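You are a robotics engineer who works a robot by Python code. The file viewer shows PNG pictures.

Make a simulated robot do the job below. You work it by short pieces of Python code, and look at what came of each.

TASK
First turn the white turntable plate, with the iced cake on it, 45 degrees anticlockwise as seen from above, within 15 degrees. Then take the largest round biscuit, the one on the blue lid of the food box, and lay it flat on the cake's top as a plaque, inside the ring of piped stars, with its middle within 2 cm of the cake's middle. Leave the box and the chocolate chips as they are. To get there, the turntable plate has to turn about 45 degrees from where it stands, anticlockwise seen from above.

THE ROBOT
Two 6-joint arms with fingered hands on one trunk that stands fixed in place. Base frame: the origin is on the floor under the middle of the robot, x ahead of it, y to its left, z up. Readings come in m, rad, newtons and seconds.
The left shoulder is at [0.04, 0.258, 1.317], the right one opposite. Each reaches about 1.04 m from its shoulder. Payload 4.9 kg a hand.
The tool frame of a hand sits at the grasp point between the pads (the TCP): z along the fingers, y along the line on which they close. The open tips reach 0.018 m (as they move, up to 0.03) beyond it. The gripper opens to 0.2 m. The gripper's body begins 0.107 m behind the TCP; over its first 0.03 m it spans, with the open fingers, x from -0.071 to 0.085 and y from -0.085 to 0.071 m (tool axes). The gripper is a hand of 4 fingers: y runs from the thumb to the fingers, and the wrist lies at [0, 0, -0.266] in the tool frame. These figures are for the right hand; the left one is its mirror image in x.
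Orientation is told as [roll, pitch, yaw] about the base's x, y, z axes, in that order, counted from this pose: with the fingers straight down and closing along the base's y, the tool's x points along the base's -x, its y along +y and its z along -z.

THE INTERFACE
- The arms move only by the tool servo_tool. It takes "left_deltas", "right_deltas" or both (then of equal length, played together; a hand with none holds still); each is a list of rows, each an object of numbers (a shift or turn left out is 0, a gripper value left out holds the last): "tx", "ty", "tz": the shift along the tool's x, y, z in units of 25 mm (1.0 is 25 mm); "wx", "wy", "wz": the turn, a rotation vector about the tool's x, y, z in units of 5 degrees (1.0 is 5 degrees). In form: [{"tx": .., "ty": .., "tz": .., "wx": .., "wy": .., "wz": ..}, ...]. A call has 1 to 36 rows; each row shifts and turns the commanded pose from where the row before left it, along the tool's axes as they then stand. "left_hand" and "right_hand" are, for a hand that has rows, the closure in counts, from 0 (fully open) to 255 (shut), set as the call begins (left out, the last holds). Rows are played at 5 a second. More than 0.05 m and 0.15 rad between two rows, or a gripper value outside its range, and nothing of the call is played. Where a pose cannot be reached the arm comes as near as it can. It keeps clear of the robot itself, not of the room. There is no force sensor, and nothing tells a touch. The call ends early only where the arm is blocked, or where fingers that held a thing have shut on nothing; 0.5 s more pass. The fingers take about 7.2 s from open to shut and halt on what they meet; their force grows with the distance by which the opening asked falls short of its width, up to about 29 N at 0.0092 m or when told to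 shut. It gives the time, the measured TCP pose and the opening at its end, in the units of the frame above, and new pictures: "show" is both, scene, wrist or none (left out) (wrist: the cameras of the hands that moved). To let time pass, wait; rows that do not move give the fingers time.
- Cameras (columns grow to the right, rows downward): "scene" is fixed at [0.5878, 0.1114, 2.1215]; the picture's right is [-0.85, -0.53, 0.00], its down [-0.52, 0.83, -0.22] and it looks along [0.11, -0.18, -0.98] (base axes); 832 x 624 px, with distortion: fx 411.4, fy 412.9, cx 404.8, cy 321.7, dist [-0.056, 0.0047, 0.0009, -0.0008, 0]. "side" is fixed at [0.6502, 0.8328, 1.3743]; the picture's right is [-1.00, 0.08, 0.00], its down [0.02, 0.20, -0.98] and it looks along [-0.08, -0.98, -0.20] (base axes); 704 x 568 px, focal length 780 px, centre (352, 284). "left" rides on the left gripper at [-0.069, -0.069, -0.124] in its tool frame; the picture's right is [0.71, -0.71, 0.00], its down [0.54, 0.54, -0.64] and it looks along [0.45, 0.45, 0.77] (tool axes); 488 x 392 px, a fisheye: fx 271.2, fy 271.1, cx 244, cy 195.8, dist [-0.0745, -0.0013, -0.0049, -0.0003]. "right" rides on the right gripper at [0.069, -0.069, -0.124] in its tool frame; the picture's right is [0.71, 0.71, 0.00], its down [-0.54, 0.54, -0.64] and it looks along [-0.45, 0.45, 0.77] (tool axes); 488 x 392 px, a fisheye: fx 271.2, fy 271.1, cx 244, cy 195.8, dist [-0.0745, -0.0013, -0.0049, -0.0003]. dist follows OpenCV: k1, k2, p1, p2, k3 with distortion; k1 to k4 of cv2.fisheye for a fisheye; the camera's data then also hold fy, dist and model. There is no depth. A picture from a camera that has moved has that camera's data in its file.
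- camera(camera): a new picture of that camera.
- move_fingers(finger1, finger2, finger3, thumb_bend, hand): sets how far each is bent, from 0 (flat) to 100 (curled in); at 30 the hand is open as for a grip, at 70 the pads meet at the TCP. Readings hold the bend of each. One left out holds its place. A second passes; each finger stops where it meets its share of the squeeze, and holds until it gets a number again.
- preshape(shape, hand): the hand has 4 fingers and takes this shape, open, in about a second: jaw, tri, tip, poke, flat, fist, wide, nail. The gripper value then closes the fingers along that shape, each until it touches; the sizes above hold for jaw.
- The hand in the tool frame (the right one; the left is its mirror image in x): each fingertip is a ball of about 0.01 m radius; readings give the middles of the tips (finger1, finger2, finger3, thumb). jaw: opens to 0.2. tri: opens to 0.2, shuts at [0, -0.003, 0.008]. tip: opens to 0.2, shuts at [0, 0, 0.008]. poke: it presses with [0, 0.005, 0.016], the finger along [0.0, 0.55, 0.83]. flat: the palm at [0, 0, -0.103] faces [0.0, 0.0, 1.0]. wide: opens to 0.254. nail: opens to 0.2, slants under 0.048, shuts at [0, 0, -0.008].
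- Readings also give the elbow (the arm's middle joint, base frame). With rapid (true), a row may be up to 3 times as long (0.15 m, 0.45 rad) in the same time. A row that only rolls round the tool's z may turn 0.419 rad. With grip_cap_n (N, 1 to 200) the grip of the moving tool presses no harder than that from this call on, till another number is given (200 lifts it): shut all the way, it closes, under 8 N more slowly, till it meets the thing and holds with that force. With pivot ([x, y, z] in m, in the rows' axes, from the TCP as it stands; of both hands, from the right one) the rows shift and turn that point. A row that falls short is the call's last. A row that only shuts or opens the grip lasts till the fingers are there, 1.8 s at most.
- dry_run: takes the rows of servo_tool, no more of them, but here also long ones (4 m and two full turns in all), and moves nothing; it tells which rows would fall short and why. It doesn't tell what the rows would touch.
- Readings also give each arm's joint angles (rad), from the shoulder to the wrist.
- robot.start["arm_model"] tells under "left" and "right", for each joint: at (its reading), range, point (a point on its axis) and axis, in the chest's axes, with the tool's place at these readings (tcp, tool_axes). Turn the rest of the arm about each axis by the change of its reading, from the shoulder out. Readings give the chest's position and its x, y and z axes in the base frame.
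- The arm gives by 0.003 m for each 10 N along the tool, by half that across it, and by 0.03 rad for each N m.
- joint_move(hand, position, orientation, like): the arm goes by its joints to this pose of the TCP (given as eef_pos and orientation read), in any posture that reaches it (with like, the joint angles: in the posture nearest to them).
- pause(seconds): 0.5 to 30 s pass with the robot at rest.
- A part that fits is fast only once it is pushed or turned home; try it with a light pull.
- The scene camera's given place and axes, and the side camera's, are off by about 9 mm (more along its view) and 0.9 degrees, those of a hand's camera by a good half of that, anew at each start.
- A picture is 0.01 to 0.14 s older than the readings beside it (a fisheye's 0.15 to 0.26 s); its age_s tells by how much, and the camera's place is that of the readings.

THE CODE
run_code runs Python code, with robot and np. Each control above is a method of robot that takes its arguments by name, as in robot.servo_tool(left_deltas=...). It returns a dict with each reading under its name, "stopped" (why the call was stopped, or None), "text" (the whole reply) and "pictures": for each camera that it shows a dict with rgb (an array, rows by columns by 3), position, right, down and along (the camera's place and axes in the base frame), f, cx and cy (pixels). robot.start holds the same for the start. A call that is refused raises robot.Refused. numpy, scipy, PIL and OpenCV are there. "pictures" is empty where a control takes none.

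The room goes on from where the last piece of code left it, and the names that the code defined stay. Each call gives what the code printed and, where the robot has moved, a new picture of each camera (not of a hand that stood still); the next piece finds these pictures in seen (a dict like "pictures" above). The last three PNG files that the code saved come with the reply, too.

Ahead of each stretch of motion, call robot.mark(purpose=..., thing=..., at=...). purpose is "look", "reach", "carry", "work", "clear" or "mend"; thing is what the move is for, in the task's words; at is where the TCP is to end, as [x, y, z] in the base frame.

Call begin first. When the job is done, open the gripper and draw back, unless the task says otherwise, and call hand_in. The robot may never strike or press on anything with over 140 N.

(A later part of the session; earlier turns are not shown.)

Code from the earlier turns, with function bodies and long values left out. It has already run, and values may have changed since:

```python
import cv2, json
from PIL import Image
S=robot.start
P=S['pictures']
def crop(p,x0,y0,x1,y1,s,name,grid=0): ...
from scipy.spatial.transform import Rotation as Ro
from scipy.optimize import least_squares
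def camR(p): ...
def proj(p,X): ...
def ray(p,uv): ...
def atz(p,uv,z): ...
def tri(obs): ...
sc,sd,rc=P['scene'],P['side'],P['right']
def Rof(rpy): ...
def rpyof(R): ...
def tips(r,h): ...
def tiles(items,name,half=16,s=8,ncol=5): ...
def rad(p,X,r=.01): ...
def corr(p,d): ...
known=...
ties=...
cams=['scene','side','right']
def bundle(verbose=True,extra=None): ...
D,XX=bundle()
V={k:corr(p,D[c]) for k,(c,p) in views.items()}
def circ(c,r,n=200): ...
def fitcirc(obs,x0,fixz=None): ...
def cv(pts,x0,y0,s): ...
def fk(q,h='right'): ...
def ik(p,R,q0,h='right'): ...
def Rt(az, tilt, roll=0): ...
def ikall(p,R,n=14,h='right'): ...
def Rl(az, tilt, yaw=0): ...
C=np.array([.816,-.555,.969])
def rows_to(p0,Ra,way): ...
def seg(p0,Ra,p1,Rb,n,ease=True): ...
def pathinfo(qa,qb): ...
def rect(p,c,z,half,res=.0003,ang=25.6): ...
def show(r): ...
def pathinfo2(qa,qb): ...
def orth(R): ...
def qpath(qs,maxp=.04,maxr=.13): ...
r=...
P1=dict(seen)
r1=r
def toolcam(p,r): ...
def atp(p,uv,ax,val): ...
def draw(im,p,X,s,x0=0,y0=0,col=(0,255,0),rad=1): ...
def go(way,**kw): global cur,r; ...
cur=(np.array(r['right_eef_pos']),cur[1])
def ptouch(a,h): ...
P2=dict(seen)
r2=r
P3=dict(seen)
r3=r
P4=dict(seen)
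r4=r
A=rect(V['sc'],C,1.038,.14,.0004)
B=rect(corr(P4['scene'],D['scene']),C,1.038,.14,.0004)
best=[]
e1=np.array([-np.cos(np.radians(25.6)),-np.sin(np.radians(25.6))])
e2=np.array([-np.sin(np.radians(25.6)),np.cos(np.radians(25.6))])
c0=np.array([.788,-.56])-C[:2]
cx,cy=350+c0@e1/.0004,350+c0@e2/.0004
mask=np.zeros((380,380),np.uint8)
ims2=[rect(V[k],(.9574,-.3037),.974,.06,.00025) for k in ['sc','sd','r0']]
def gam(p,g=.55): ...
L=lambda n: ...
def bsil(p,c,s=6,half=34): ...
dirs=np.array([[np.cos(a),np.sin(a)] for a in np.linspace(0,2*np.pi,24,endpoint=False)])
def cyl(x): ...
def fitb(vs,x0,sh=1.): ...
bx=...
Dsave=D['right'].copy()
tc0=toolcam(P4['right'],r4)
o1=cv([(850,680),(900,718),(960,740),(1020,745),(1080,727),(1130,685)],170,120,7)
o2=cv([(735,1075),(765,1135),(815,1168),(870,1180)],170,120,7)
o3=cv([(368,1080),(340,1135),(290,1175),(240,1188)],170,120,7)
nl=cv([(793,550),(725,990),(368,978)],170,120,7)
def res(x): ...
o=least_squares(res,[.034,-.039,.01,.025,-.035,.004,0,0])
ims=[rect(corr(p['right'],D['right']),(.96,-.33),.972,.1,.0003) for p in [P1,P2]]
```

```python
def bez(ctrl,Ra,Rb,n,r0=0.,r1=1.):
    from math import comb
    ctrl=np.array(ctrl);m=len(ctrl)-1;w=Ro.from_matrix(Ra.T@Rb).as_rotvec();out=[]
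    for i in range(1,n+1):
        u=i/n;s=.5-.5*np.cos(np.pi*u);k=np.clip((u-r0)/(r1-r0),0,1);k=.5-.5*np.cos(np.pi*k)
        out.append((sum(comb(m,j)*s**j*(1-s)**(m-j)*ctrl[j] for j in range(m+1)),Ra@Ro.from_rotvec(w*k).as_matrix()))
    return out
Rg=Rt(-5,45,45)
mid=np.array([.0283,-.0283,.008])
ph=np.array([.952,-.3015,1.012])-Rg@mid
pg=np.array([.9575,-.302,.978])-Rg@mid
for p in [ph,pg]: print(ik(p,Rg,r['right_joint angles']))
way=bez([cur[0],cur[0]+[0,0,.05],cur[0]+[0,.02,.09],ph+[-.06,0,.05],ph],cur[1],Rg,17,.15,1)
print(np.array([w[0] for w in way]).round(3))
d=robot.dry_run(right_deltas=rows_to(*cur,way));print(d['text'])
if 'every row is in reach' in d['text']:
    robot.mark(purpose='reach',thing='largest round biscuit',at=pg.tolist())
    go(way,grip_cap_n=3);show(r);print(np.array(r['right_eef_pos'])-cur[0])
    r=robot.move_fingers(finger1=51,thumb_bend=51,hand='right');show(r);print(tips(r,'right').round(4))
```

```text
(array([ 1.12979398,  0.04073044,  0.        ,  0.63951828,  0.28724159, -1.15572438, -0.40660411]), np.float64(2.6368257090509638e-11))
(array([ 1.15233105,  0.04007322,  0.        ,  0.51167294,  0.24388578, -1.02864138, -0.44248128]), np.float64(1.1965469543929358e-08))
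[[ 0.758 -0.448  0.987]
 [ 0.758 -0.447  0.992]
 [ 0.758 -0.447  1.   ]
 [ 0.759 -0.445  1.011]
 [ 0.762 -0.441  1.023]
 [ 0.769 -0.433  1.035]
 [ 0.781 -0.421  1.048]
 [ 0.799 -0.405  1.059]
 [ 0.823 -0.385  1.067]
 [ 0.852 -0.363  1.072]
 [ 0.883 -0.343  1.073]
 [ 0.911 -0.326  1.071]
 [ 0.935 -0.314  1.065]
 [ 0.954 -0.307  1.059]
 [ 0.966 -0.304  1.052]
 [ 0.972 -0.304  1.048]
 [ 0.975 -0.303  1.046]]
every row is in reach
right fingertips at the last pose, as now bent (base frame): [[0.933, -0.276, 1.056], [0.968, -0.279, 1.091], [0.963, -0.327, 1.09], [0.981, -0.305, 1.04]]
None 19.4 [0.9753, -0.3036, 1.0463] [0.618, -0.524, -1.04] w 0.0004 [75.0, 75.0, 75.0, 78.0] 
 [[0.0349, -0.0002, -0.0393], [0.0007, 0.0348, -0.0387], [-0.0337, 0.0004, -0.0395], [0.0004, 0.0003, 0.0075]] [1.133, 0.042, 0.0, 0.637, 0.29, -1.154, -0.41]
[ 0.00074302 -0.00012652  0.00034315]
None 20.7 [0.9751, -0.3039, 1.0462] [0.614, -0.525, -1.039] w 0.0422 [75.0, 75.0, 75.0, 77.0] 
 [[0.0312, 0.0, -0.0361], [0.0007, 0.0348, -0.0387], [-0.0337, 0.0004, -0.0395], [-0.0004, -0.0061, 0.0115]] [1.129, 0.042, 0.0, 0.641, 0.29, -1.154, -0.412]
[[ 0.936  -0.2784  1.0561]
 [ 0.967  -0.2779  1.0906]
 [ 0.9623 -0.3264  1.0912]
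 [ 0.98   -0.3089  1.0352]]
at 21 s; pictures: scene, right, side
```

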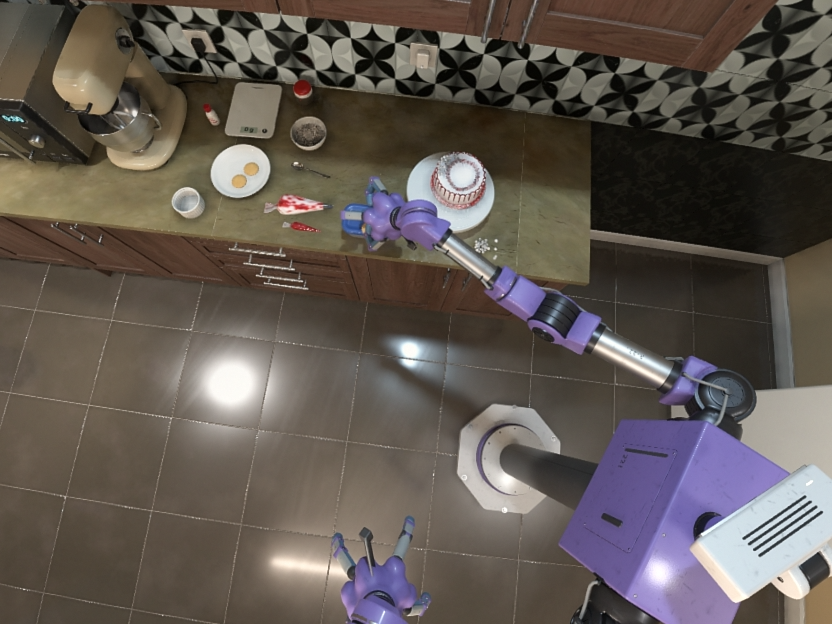

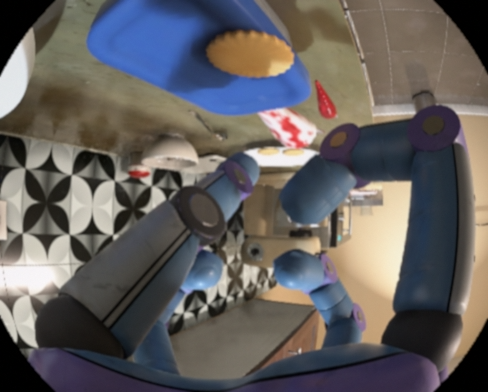

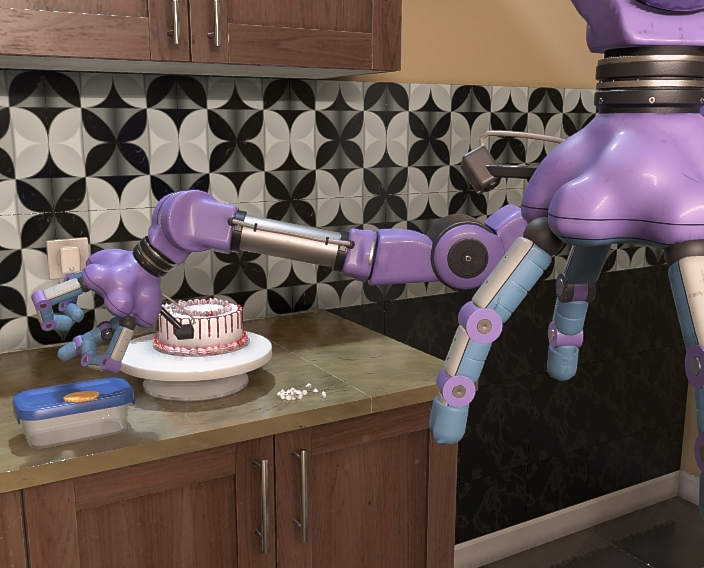

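```python
P5=dict(seen);r5=r
print(r['text'])
r=robot.pause(seconds=1.0);show(r)
```

```text
clock: 20.7
left_eef_pos: [0.4441, 0.4059, 1.1999]
left_orientation: [-0.001, -0.001, 0.0]
left_gripper_width: 0.1998
left_shape: jaw
left_bend: [30.0, 30.0, 30.0, 30.0]
left_fingertips: [[-0.1104, 0.0002, 0.0076], [0.0001, 0.1102, 0.0081], [0.1101, -0.0005, 0.0084], [0.0002, -0.1095, 0.0082]]
left_joint angles: [-0.024, 2.395, 0.0, 2.054, -1.223, 1.421, -1.63]
left_elbow: [0.0786, 0.5122, 1.5911]
right_eef_pos: [0.9751, -0.3039, 1.0462]
right_orientation: [0.614, -0.525, -1.039]
right_gripper_width: 0.0422
right_shape: fingers
right_bend: [75.0, 75.0, 75.0, 77.0]
right_fingertips: [[0.0312, 0.0, -0.0361], [0.0007, 0.0348, -0.0387], [-0.0337, 0.0004, -0.0395], [-0.0004, -0.0061, 0.0115]]
right_joint angles: [1.129, 0.042, 0.0, 0.641, 0.29, -1.154, -0.412]
right_elbow: [0.3911, -0.2759, 1.1864]
chest position: [-0.0007, -0.0001, 1.3175]
chest axes: [[1.0, 0.0, 0.0], [0.0, 1.0, 0.0], [0.0, 0.0, 1.0]]
None 21.7 [0.9751, -0.3039, 1.0463] [0.614, -0.525, -1.039] w 0.0431 [75.0, 75.0, 75.0, 78.0] 
 [[0.0294, -0.0003, -0.034], [0.0007, 0.0348, -0.0387], [-0.0337, 0.0004, -0.0395], [0.0001, -0.012, 0.0133]] [1.129, 0.042, 0.0, 0.641, 0.29, -1.154, -0.412]
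at 22 s; pictures: scene, side
```

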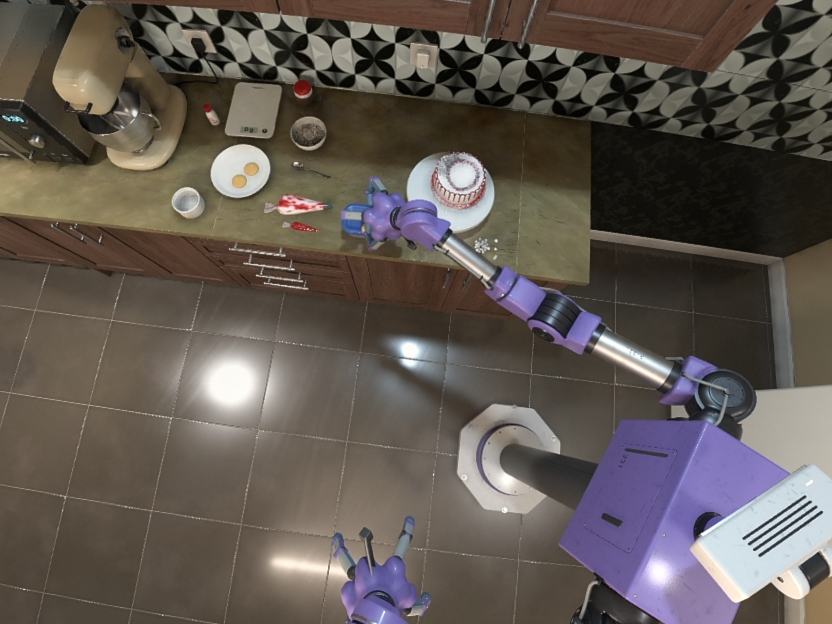

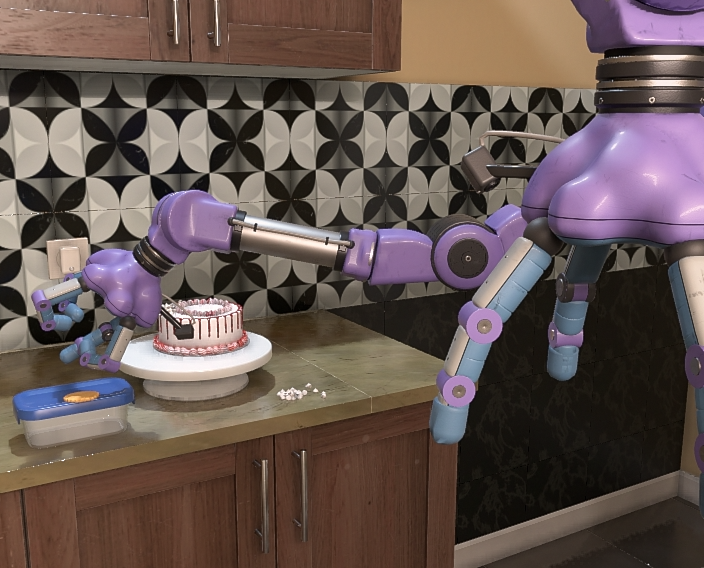

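```python
go([cur]*8,grip_cap_n=200);show(r)
for i in range(5):
    if abs(r['right_bend'][0]-51)<1.5 and abs(r['right_bend'][3]-51)<1.5: break
    a=r['right_fingertips'];r=robot.pause(seconds=.8);show(r)
    if np.abs(np.array(a)-r['right_fingertips']).max()<.001: break
print(tips(r,'right').round(4))
```

```text
None 23.8 [0.9751, -0.3039, 1.0462] [0.614, -0.525, -1.039] w 0.0725 [62.0, 75.0, 75.0, 51.0] 
 [[0.0397, -0.0001, -0.0073], [0.0007, 0.0348, -0.0387], [-0.0337, 0.0004, -0.0395], [0.0003, -0.0751, 0.0138]] [1.129, 0.042, 0.0, 0.641, 0.29, -1.154, -0.412]
None 24.6 [0.9751, -0.3039, 1.0463] [0.614, -0.525, -1.039] w 0.0605 [56.0, 75.0, 75.0, 51.0] 
 [[0.0484, 0.0015, 0.0027], [0.0007, 0.0348, -0.0387], [-0.0337, 0.0004, -0.0395], [0.0002, -0.0563, 0.0077]] [1.129, 0.042, 0.0, 0.641, 0.29, -1.154, -0.412]
None 25.4 [0.9751, -0.3039, 1.0462] [0.614, -0.525, -1.039] w 0.0658 [51.0, 75.0, 75.0, 51.0] 
 [[0.0571, -0.0009, 0.0081], [0.0007, 0.0348, -0.0387], [-0.0337, 0.0004, -0.0395], [0.0002, -0.0563, 0.0077]] [1.129, 0.042, 0.0, 0.641, 0.29, -1.154, -0.412]
[[ 0.9552 -0.2624  1.0114]
 [ 0.967  -0.2779  1.0906]
 [ 0.9623 -0.3264  1.0912]
 [ 0.949  -0.3416  1.0126]]
at 25 s; pictures: scene, right, side
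```

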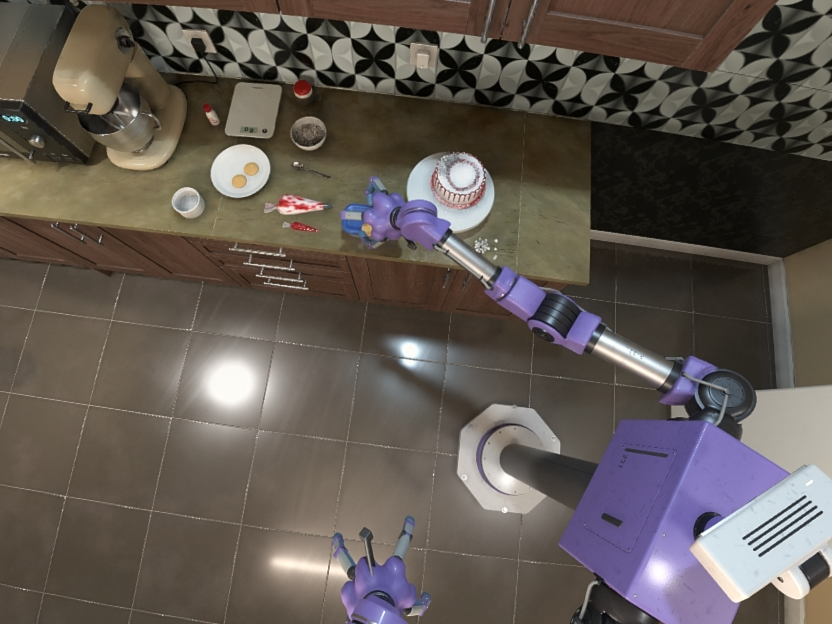

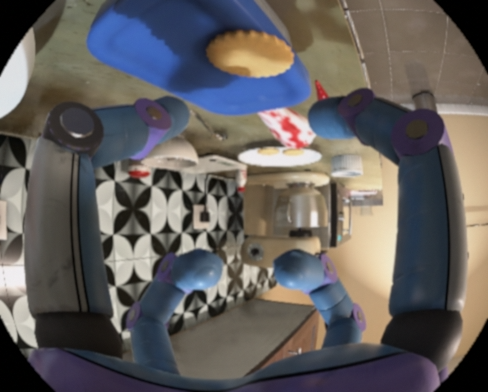

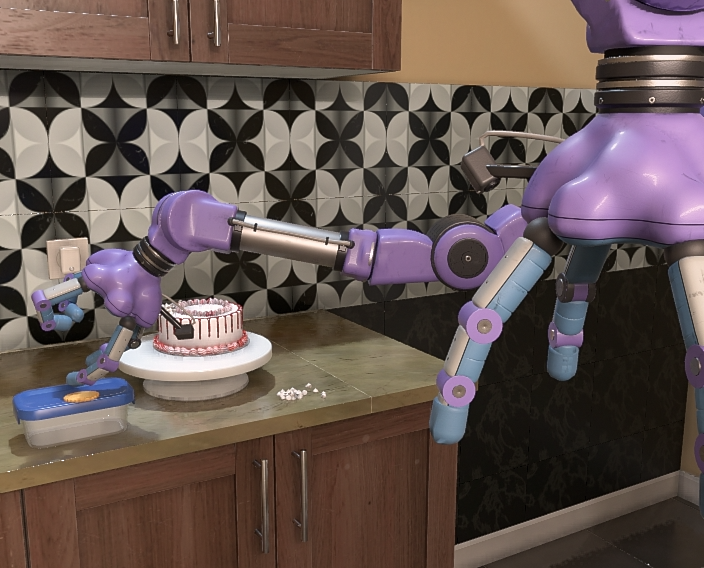

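```python
P6=dict(seen);r6=r
crop(gam(P6['right'],.7),130,0,370,160,6,'a.png',10)
crop(gam(P6['right'],.7),190,15,315,100,11,'b.png',10)
crop(P6['side'],40,335,140,420,12,'c.png',10)
W=corr(P6['right'],D['right'])
print(proj(W,tips(r6,'right')),proj(W,bx[:3]),proj(V['sd'],tips(r6,'right')))
```

```text
[[326.79082179 114.02656882]
 [298.05828337 264.20936098]
 [206.68822144 265.65186806]
 [176.01485128 114.73712037]] [[252.19070436  56.73345871]] [[ 73.76634778 378.95257918]
 [ 64.15158244 323.18927367]
 [ 76.07507351 314.61457436]
 [ 91.18245084 361.66337007]]
at 25 s; pictures: a.png, b.png, c.png
```

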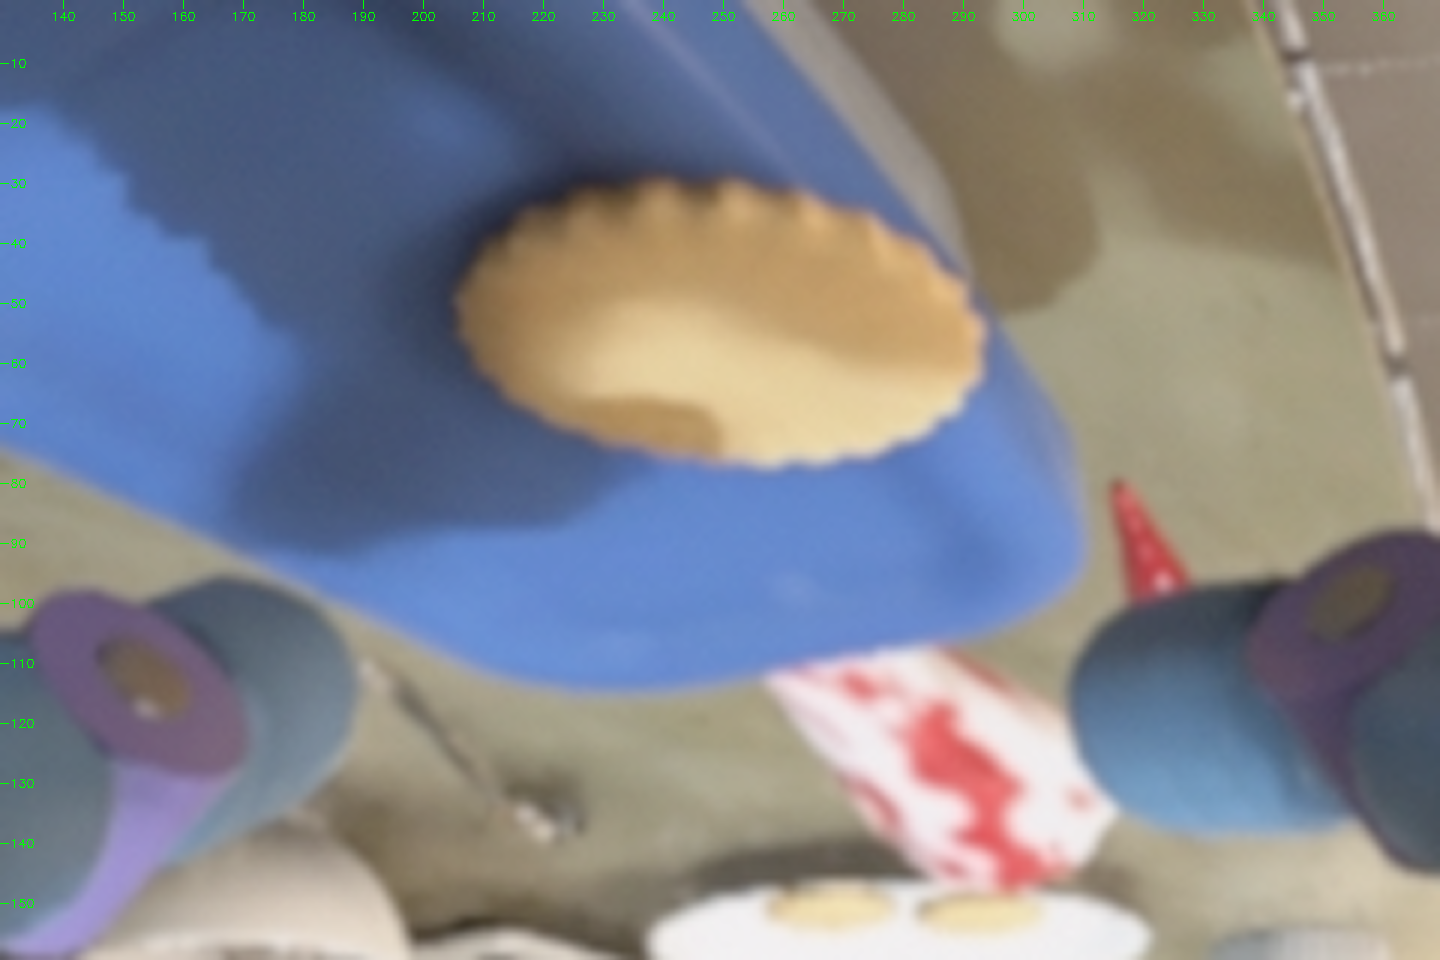

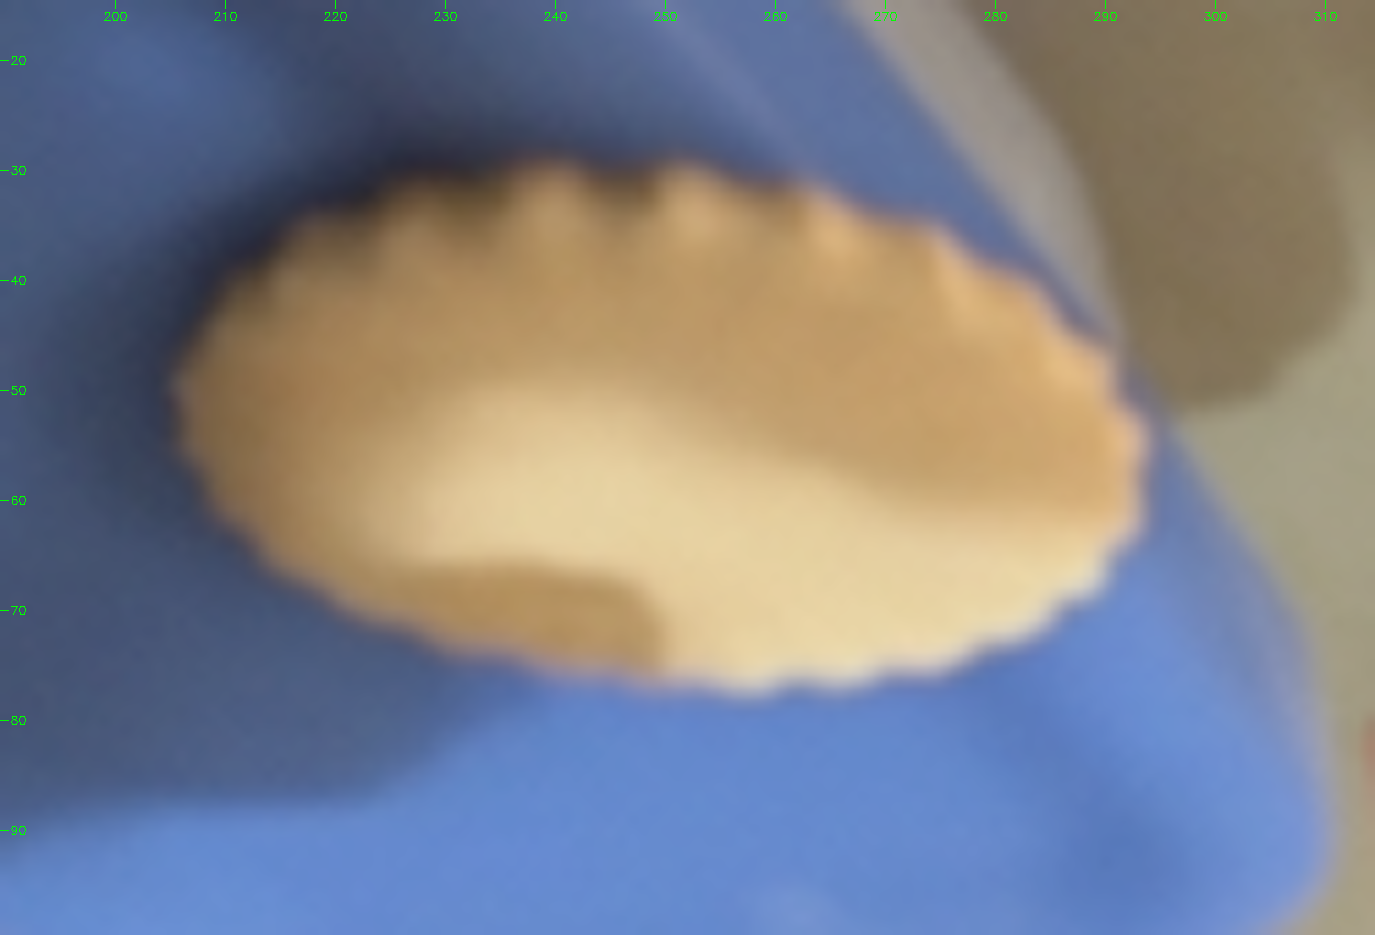

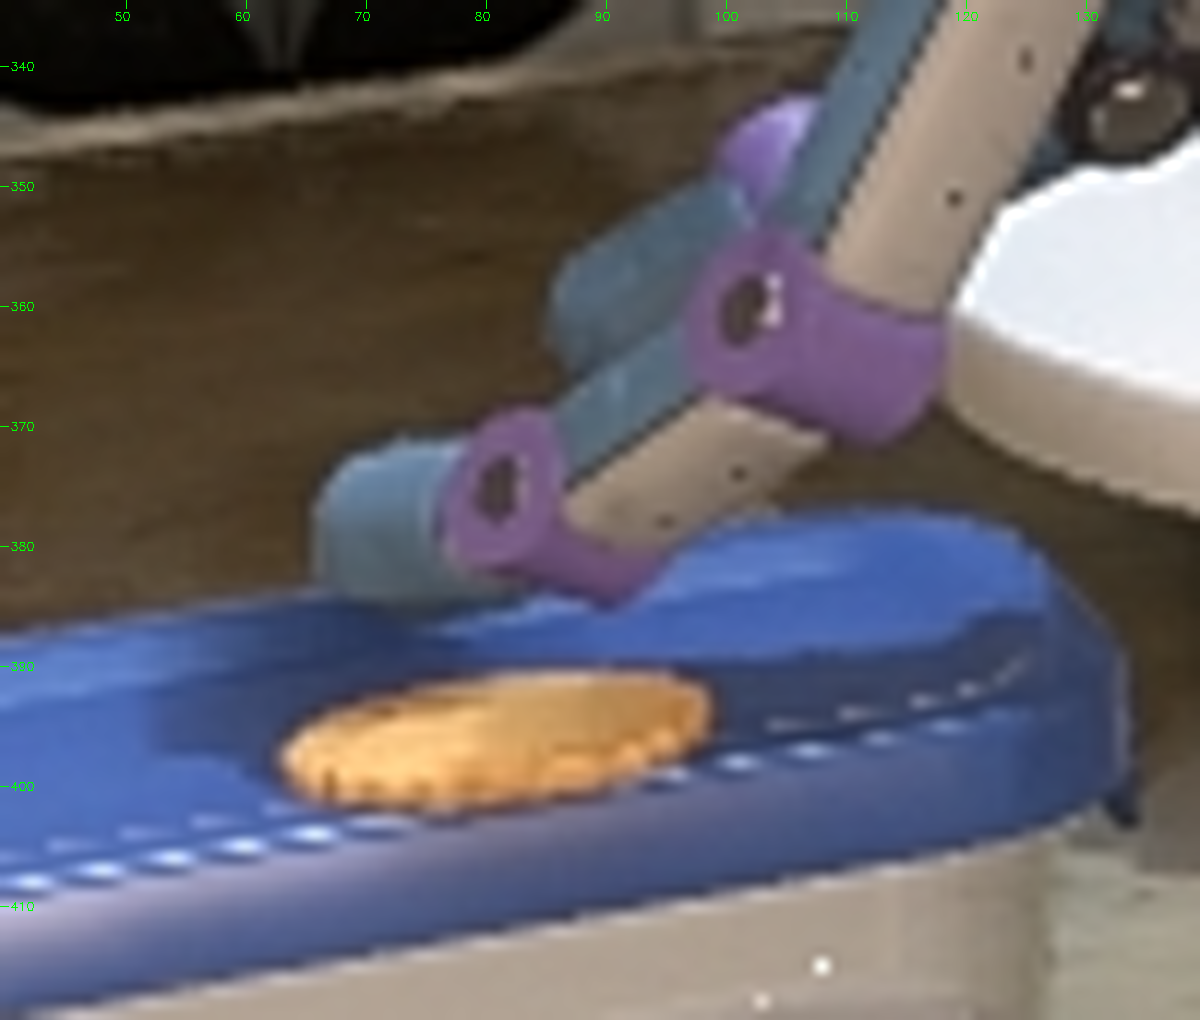

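```python
from scipy.ndimage import map_coordinates, gaussian_filter
def edges(p,uv,sr=5,minc=8,sig=.7):
    im=np.stack([gaussian_filter(p['rgb'][...,c].astype(float),sig) for c in range(3)],-1);H,Wd=im.shape[:2]
    t=np.gradient(uv,axis=0);t/=np.linalg.norm(t,axis=1)[:,None];nn=np.c_[t[:,1],-t[:,0]];s=np.arange(-sr,sr+.01,.2);out=[]
    for u,n in zip(uv,nn):
        if not(sr<u[0]<Wd-sr and sr<u[1]<H-sr): continue
        q=u+s[:,None]*n;v=np.stack([map_coordinates(im[...,c],[q[:,1],q[:,0]],order=1) for c in range(3)],-1)
        g=np.linalg.norm(v[6:]-v[:-6],axis=1);i=g.argmax()
        if g[i]>minc and 0<i<len(g)-1: out.append(q[i+3])
    return np.array(out)
def hull(uv,n):
    h=cv2.convexHull(uv.astype(np.float32))[:,0];h=np.r_[h,h[:1]];c=np.r_[0,np.cumsum(np.linalg.norm(np.diff(h,axis=0),axis=1))];s=np.linspace(0,c[-1],n)
    return np.c_[np.interp(s,c,h[:,0]),np.interp(s,c,h[:,1])]
raw={'sc':sc,'sd':sd,'r0':rc,'r1':P1['right'],'r2':P2['right'],'r3':P3['right'],'r4':P4['right'],'r6':P6['right']}
rd={'r0':S,'r1':r1,'r2':r2,'r3':r3,'r4':r4,'r6':r6}
camof=lambda k:{'sc':'scene','sd':'side'}.get(k,'right')
VV={k:corr(p,D[camof(k)]) for k,p in raw.items()}
bx0=bx.copy();bx0[6]=.004
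BE={k:edges(VV[k],hull(proj(VV[k],cyl(bx0)),40)+({'r6':[-2,-3]}.get(k,0)),sr=3) for k in ['sc','sd','r2','r3','r4','r6']}
def arc(a,b,n=12):
    t=np.radians(np.linspace(a,b,n));return C+[0,0,.002]+.14*np.c_[np.cos(t),np.sin(t),0*t]
# only far-side arcs, where the top edge is the outline
PE={'r1':edges(VV['r1'],arc(-20,70),4,20),'r2':edges(VV['r2'],arc(15,48),4,20),'r3':edges(VV['r3'],arc(15,45),4,20),'r4':edges(VV['r4'],arc(55,72,6),4,20),
'sc':edges(VV['sc'],arc(-50,20),3,20),'sd':edges(VV['sd'],arc(-35,-5),3,20)}
T=[]
for k in ['r1','r2','r3','r4','r6']:
    im=raw[k]['rgb'].copy()
    for E in (BE,PE):
        for u in E.get(k,[]): im[int(round(u[1])),int(round(u[0]))]=(255,0,0)
    T.append(im)
T.append(T[0]*0);Image.fromarray(np.vstack([np.hstack(T[:3]),np.hstack(T[3:])])).save('a.png')
FO=[('r4',0,o1),('r4',1,o2),('r4',2,o3),
('r6',0,cv([(1120,608),(1082,650),(1070,700),(1080,760),(1120,808),(1180,828)],130,0,6)),
('r6',3,cv([(240,577),(300,597),(345,640),(357,690),(345,735)],130,0,6)),
('r0',0,cv([(1152,300),(1170,262),(1215,240),(1265,245),(1165,352)],150,0,5)),
('r0',1,cv([(890,1285),(910,1245),(955,1228),(1000,1248)],150,0,5)),
('r0',2,cv([(400,570),(425,535),(465,523),(505,548),(518,590)],60,140,5))]
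def dpoly(Cv,pts):
    Cv=np.r_[Cv,Cv[:1]];a=Cv[:-1];t=np.diff(Cv,axis=0);L=np.linalg.norm(t,axis=1)+1e-12;t=t/L[:,None]
    d=pts[:,None]-a[None];s=np.clip((d*t).sum(2),0,L);e=np.linalg.norm(d-s[...,None]*t,axis=2);i=e.argmin(1);j=np.arange(len(pts))
    return t[i,0]*d[j,i,1]-t[i,1]*d[j,i,0]
def dhull(uv,pts):
    i=cv2.convexHull(uv.astype(np.float32),returnPoints=False)[:,0];return dpoly(uv[i],pts)
kn=[k for k in known if k[0]!='r0']+[('sd',tips(r1,'right')[0],(208.3,279),.6),('sd',tips(r1,'right')[2],(170.8,256.2),.6),('sd',tips(r2,'right')[2],(151,329.5),.6),('sd',tips(r2,'right')[0],(192.5,341.7),.6),('sd',tips(r6,'right')[0],(72.5,378.3),.6)]
tn=['c1','c2','c3','seam','f1','f2']
def big():
    wk=[k for k in raw if k[0]=='r']
    def un(x):
        Dd=dict(zip(cams,x[:18].reshape(3,6)));e=dict(zip(wk,x[18:18+6*len(wk)].reshape(-1,6)));y=x[18+6*len(wk):]
        return Dd,e,y[:7],y[7:11],y[11],y[12:].reshape(-1,3)
    def res(x,v=False):
        Dd,e,b,pl,rb,X=un(x);V0={k:corr(p,Dd[camof(k)]) for k,p in raw.items()};Vv={k:corr(p,e[k]) if k in e else p for k,p in V0.items()};o={}
        for c in cams: o['pr'+c]=Dd[c]/((.6 if c=='right' else 1)*np.array([.006,.006,.014,.011,.011,.011]))
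        for k in wk: o['e'+k]=e[k]/np.array([.0005]*3+[.002]*3)
        o['kn']=np.concatenate([(proj(Vv[k],Xk)[0]-uv)/s for k,Xk,uv,s in kn])
        o['ties']=np.concatenate([(proj(Vv[k],Xk)[0]-uv)/.6 for n,Xk in zip(tn,X) for k,uv in ties[n]]+[X[4:,2]/.002])
        for k,E in BE.items(): o['b'+k]=dhull(proj(Vv[k],cyl(b)),E)/.8
        for k,E in PE.items(): o['p'+k]=dpoly(proj(Vv[k],circ(pl[:3],pl[3],360)[:-1]),E)/1.
        for k,i,O in FO:
            Xk=tips(rd[k],'right')[i];o['f%s%d'%(k,i)]=np.array([np.linalg.norm(np.cross(Xk-V0[k]['position'],ray(V0[k],uv)))-rb for uv in O])/.001
        if v: return o,Vv
        return np.concatenate(list(o.values()))
    x0=np.r_[np.ravel([D[c] for c in cams]),np.zeros(6*len(wk)),bx0,C,.14,.0103,np.ravel([XX[n] for n in tn])]
    s=least_squares(res,x0,loss='soft_l1',f_scale=1.5,x_scale=.001,max_nfev=25)
    o,Vv=res(s.x,True);print({k:round(float(np.sqrt((a**2).mean())),2) for k,a in o.items()})
    sg=un(np.sqrt(np.diag(np.linalg.inv(s.jac.T@s.jac))));u=un(s.x)
    print({c:u[0][c].round(4) for c in cams},'\nbisc',u[2].round(4),sg[2].round(4),'\nplate',u[3].round(4),sg[3].round(4),'ball',u[4],u[5][:4,2])
    print({k:a.round(1) for k,a in o.items() if k[0]=='f'})
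    return u,Vv
u,VV=big()
```

```text
Traceback (most recent call last):
  File "code30", line 71, in <module>
    u,VV=big()
         ~~~^^
  File "code30", line 65, in big
    s=least_squares(res,x0,loss='soft_l1',f_scale=1.5,x_scale=.001,max_nfev=25)
  File "code30", line 59, in res
    for k,E in PE.items(): o['p'+k]=dpoly(proj(Vv[k],circ(pl[:3],pl[3],360)[:-1]),E)/1.
                                    ~~~~~^^^^^^^^^^^^^^^^^^^^^^^^^^^^^^^^^^^^^^^^^^^
  File "code30", line 41, in dpoly
    d=pts[:,None]-a[None];s=np.clip((d*t).sum(2),0,L);e=np.linalg.norm(d-s[...,None]*t,axis=2);i=e.argmin(1);j=np.arange(len(pts))
      ~~~~~~~~~~~^~~~~~~~
ValueError: operands could not be broadcast together with shapes (0,1) (1,359,2)
at 25 s; pictures: a.png
```

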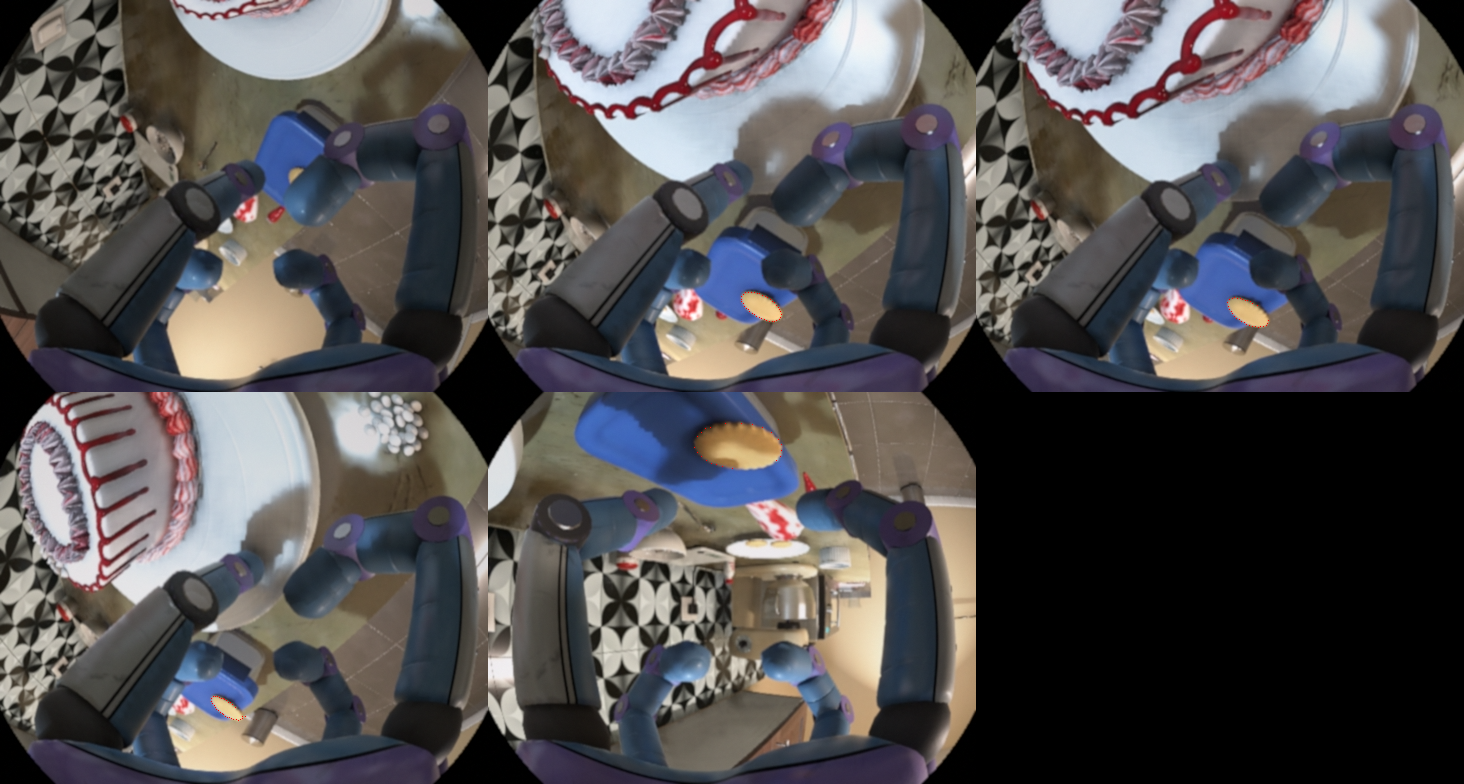

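```python
PE={k:edges(VV[k],proj(VV[k],arc(*a)),4,20) for k,a in {'r1':(-20,70),'r2':(15,48),'r3':(15,45),'r4':(55,72,6),'sc':(-50,20),'sd':(-35,-5)}.items()}
PE={k:v for k,v in PE.items() if len(v)};print({k:len(v) for k,v in PE.items()})
u,VV=big()
```

```text
{'r1': 12, 'r2': 11, 'r3': 11, 'r4': 2, 'sc': 12, 'sd': 12}
{'prscene': 1.15, 'prside': 0.49, 'prright': 0.76, 'er0': 0.2, 'er1': 0.48, 'er2': 1.2, 'er3': 0.48, 'er4': 0.34, 'er6': 0.4, 'kn': 0.95, 'ties': 0.28, 'bsc': 0.25, 'bsd': 0.47, 'br2': 0.4, 'br3': 0.35, 'br4': 0.75, 'br6': 0.53, 'pr1': 0.41, 'pr2': 0.67, 'pr3': 1.14, 'pr4': 2.17, 'psc': 0.18, 'psd': 0.36, 'fr40': 0.24, 'fr41': 0.72, 'fr42': 0.32, 'fr60': 0.89, 'fr63': 1.35, 'fr00': 0.78, 'fr01': 0.74, 'fr02': 0.59}
{'scene': array([-0.0062, -0.002 , -0.0211,  0.0018, -0.0191,  0.0131]), 'side': array([ 0.0002,  0.0049, -0.0076, -0.0015, -0.0073, -0.0022]), 'right': array([-0.0009, -0.0012,  0.0081,  0.006 ,  0.0029,  0.0075])} 
bisc [ 0.9564 -0.3027  0.9718  0.0686  0.0424  0.0247  0.0026] [0.0006 0.0005 0.0005 0.006  0.01   0.0002 0.0004] 
plate [ 0.8176 -0.5539  0.9699  0.1377] [0.0024 0.0013 0.0012 0.0024] ball 0.009976916947871213 [0.9052806  0.90403461 0.90556978 0.90293582]
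{'fr40': array([ 0.4, -0. , -0.3, -0.2, -0.1, -0.2]), 'fr41': array([ 1.2,  0.6, -0.1, -0.5]), 'fr42': array([ 0.4, -0.1, -0.3, -0.3]), 'fr60': array([-0.5, -0.4, -0.2,  0.7,  1.3,  1.5]), 'fr63': array([ 1.4, -0.2, -1. , -1.5, -1.9]), 'fr00': array([-0.5, -0.3,  0.2,  1.2, -1.1]), 'fr01': array([-0.3,  0.1,  0.5,  1.3]), 'fr02': array([-0.5, -1. , -0.1,  0.3,  0.7])}
at 25 s; pictures: none, as the robot has not moved
```

```python
D=u[0];bx=u[2].copy()
Bc=bx[:3]
ims=[rect(VV[k],Bc[:2]+[.008,-.017],.971,.09,.0004) for k in ['sc','sd','r2','r6','r1','r4']]
Image.fromarray(np.vstack([np.hstack(ims[:3]),np.hstack(ims[3:])])).save('a.png')
a=np.radians(25.6);eu=np.array([np.cos(a),np.sin(a),0]);en=np.array([-np.sin(a),np.cos(a),0])
# sweep each view into the n-z cross-section of the lid, averaged along its length beside the biscuit
ns=np.arange(-.09,.035,.0001);zs=np.arange(.982,.95,-.0001);T=[]
for k,us in [('sc',[-.04,-.035,-.03,.03,.035,.04]),('sd',[.036,.04,.044,.048,.052]),('r2',[.045,.05,.055]),('r6',[-.03,-.033,.04,.045]),('r1',[-.035,-.04]),('r4',[-.04,.05])]:
    acc=0
    for uu in us:
        X=np.r_[Bc[:2],0]+uu*eu+ns[None,:,None]*en+zs[:,None,None]*np.array([0,0,1.])
        uv=proj(VV[k],X.reshape(-1,3)).reshape(len(zs),len(ns),2).astype(np.float32)
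        acc=acc+cv2.remap(VV[k]['rgb'],uv[...,0],uv[...,1],cv2.INTER_CUBIC).astype(float)
    im=np.clip((acc/len(us)-25)*1.5,0,255).astype(np.uint8)[:230]
    for n in np.arange(-.08,.031,.01):
        for z in [.98,.975,.97,.965,.96]: cv2.circle(im,(int((n+.09)*1e4),int((.982-z)*1e4)),2 if z==.97 else 1,(255,0,0) if abs(n)>1e-6 else (0,255,0),-1)
    cv2.putText(im,k,(5,20),0,.6,(255,255,0));T.append(im)
Image.fromarray(np.vstack(T)).save('b.png')
```

```text
at 25 s; pictures: a.png, b.png
```

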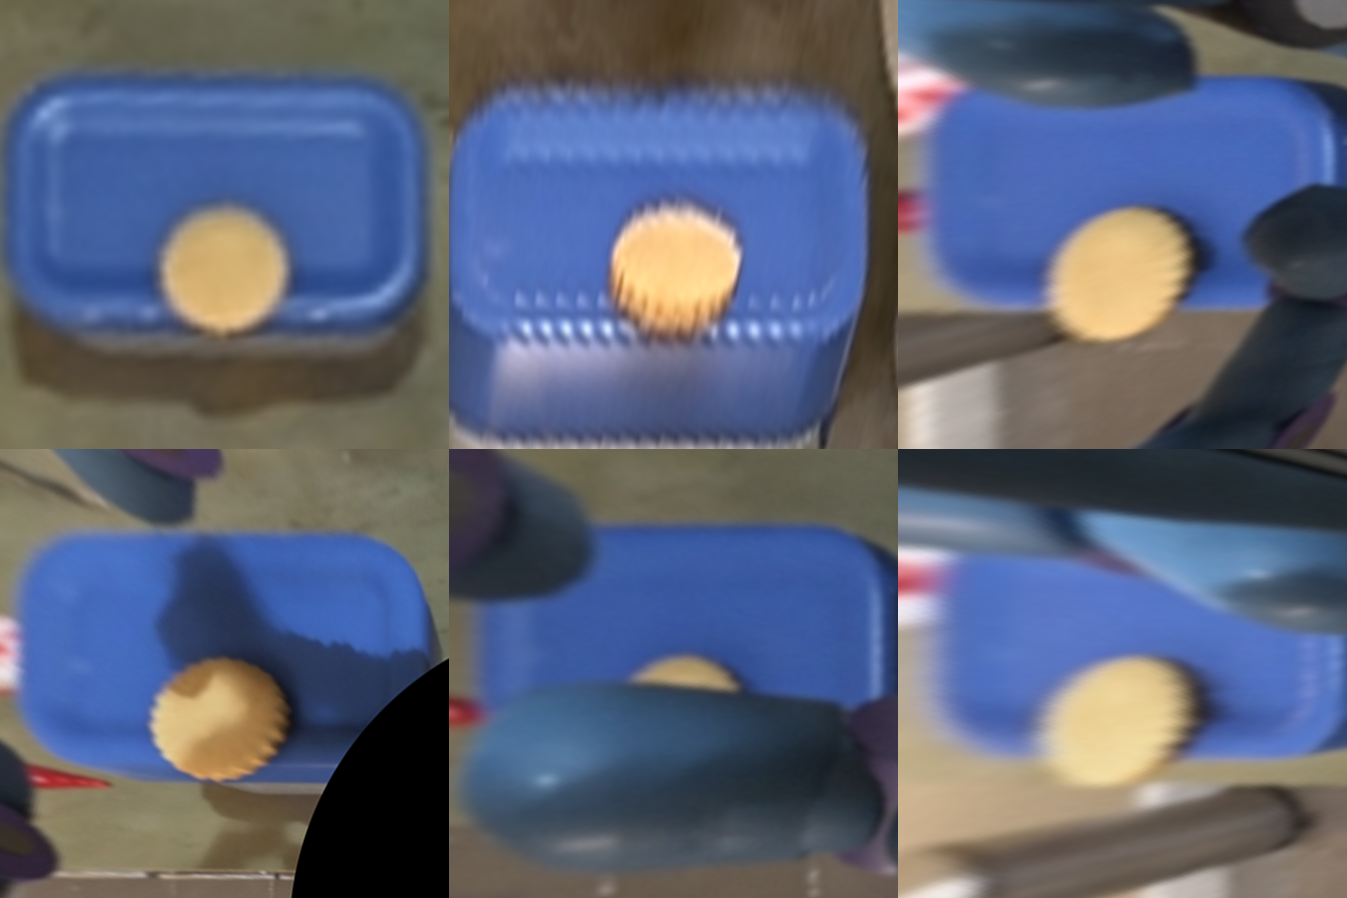

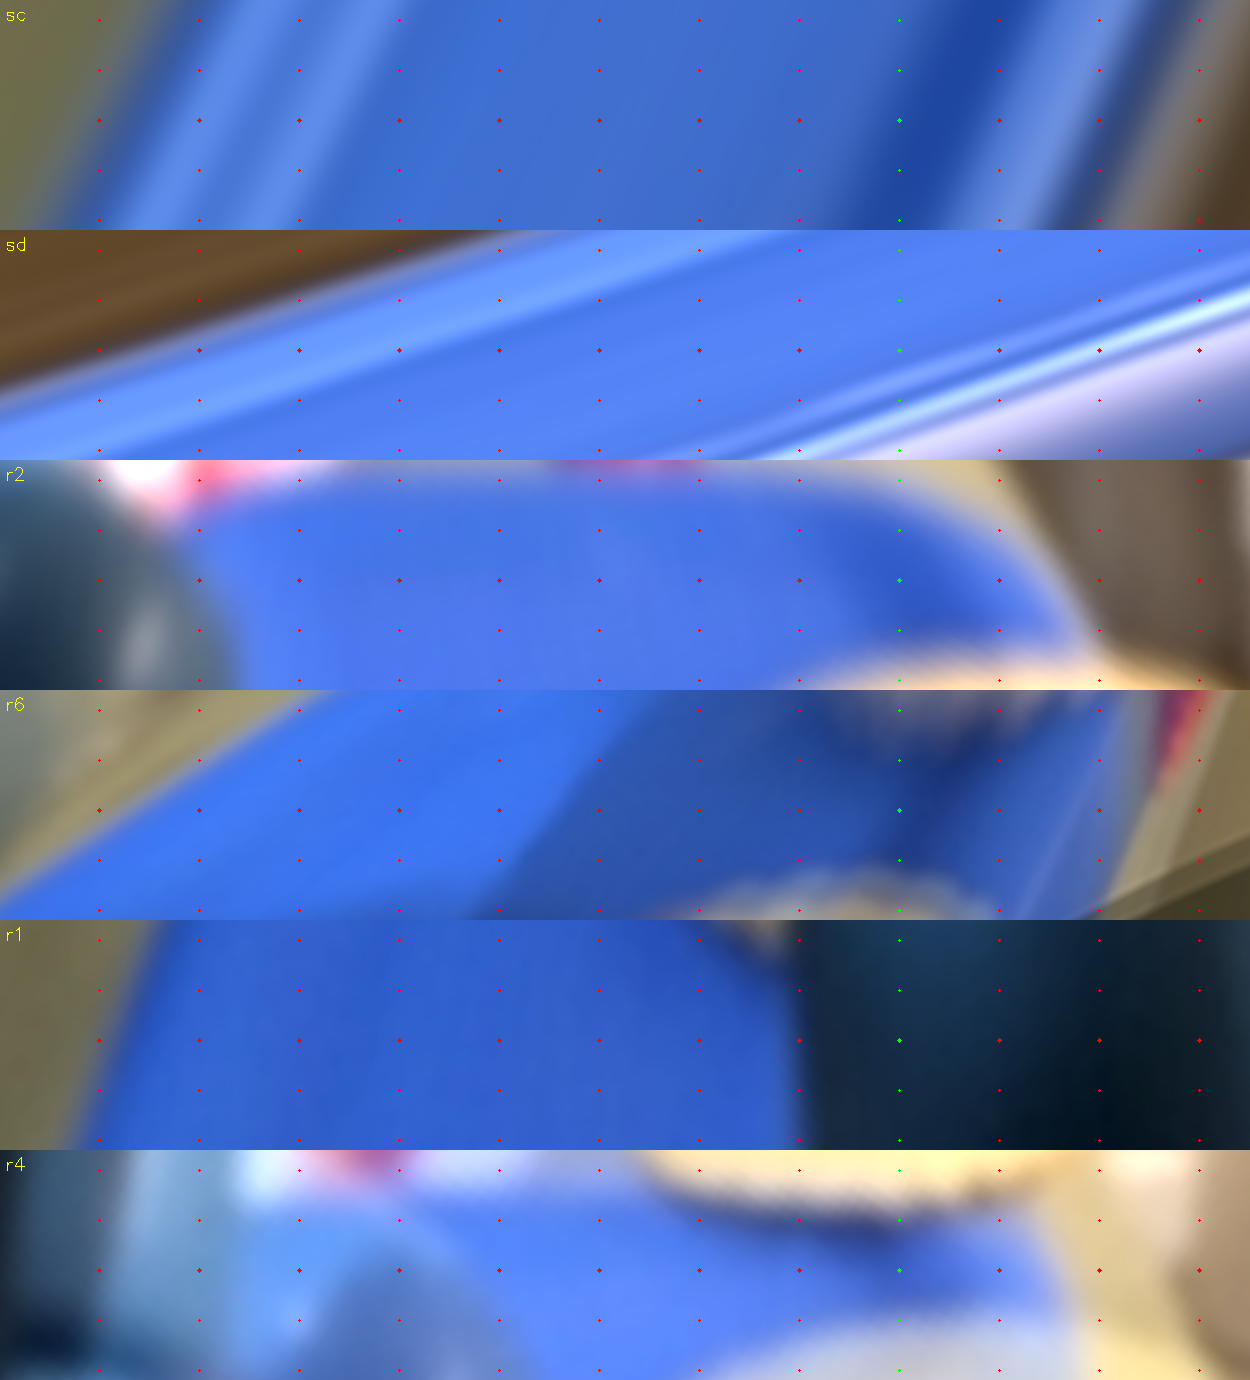

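```python
Rg=Rt(11,45,45)
av=.0515
tf=np.array([av,0,.008]);tt=np.array([0,-av,.008]);mid=(tf+tt)/2
fw=np.array([np.cos(np.radians(11)),np.sin(np.radians(11)),0]);lf=np.array([-fw[1],fw[0],0])
G=np.r_[Bc[:2],.9840]-.001*fw
print(ik(G-[0,0,.008]-Rg@mid,Rg,r['right_joint angles']))
way=bez([cur[0],G-Rg@mid+[0,0,.02],G-Rg@mid],cur[1],Rg,8,0,.75)
d=robot.dry_run(right_deltas=rows_to(*cur,way+[(G-[0,0,.009]-Rg@mid,Rg)]));print(d['text'])
if 'every row is in reach' in d['text']:
    robot.mark(purpose='reach',thing='largest round biscuit',at=(G-[0,0,.007]-Rg@mid).tolist())
    r=robot.move_fingers(finger1=53.4,thumb_bend=53.4,hand='right');show(r)
    go(way);show(r);print(np.array(r['right_eef_pos'])-cur[0],rpyof(Rg));print(tips(r,'right').round(4))
```

```text
(array([ 1.16025776,  0.10384115,  0.        ,  0.48192563,  0.57938458, -1.04706684, -0.87066442]), np.float64(2.2184870451955464e-10))
every row is in reach
right fingertips at the last pose, as now bent (base frame): [[0.946, -0.264, 0.972], [0.962, -0.277, 1.051], [0.97, -0.325, 1.051], [0.962, -0.344, 0.972]]
None 26.2 [0.9751, -0.3039, 1.0463] [0.614, -0.525, -1.039] w 0.059 [53.0, 75.0, 75.0, 53.0] 
 [[0.0514, 0.0001, 0.008], [0.0007, 0.0348, -0.0387], [-0.0337, 0.0004, -0.0395], [-0.0003, -0.052, 0.0077]] [1.129, 0.042, 0.0, 0.641, 0.29, -1.154, -0.412]
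None 28.3 [0.9761, -0.3004, 1.0157] [0.617, -0.525, -0.768] w 0.059 [53.0, 75.0, 75.0, 53.0] 
 [[0.0514, 0.0001, 0.008], [0.0007, 0.0348, -0.0387], [-0.0337, 0.0004, -0.0395], [-0.0003, -0.052, 0.0077]] [1.161, 0.105, 0.0, 0.499, 0.579, -1.063, -0.857]
[ 0.00094569 -0.00132974  0.00029315] [ 0.61547971 -0.52359878 -0.7633304 ]
[[ 0.9497 -0.2684  0.9843]
 [ 0.9612 -0.2777  1.0601]
 [ 0.9697 -0.3256  1.0607]
 [ 0.963  -0.3405  0.9844]]
at 28 s; pictures: scene, right, side
```

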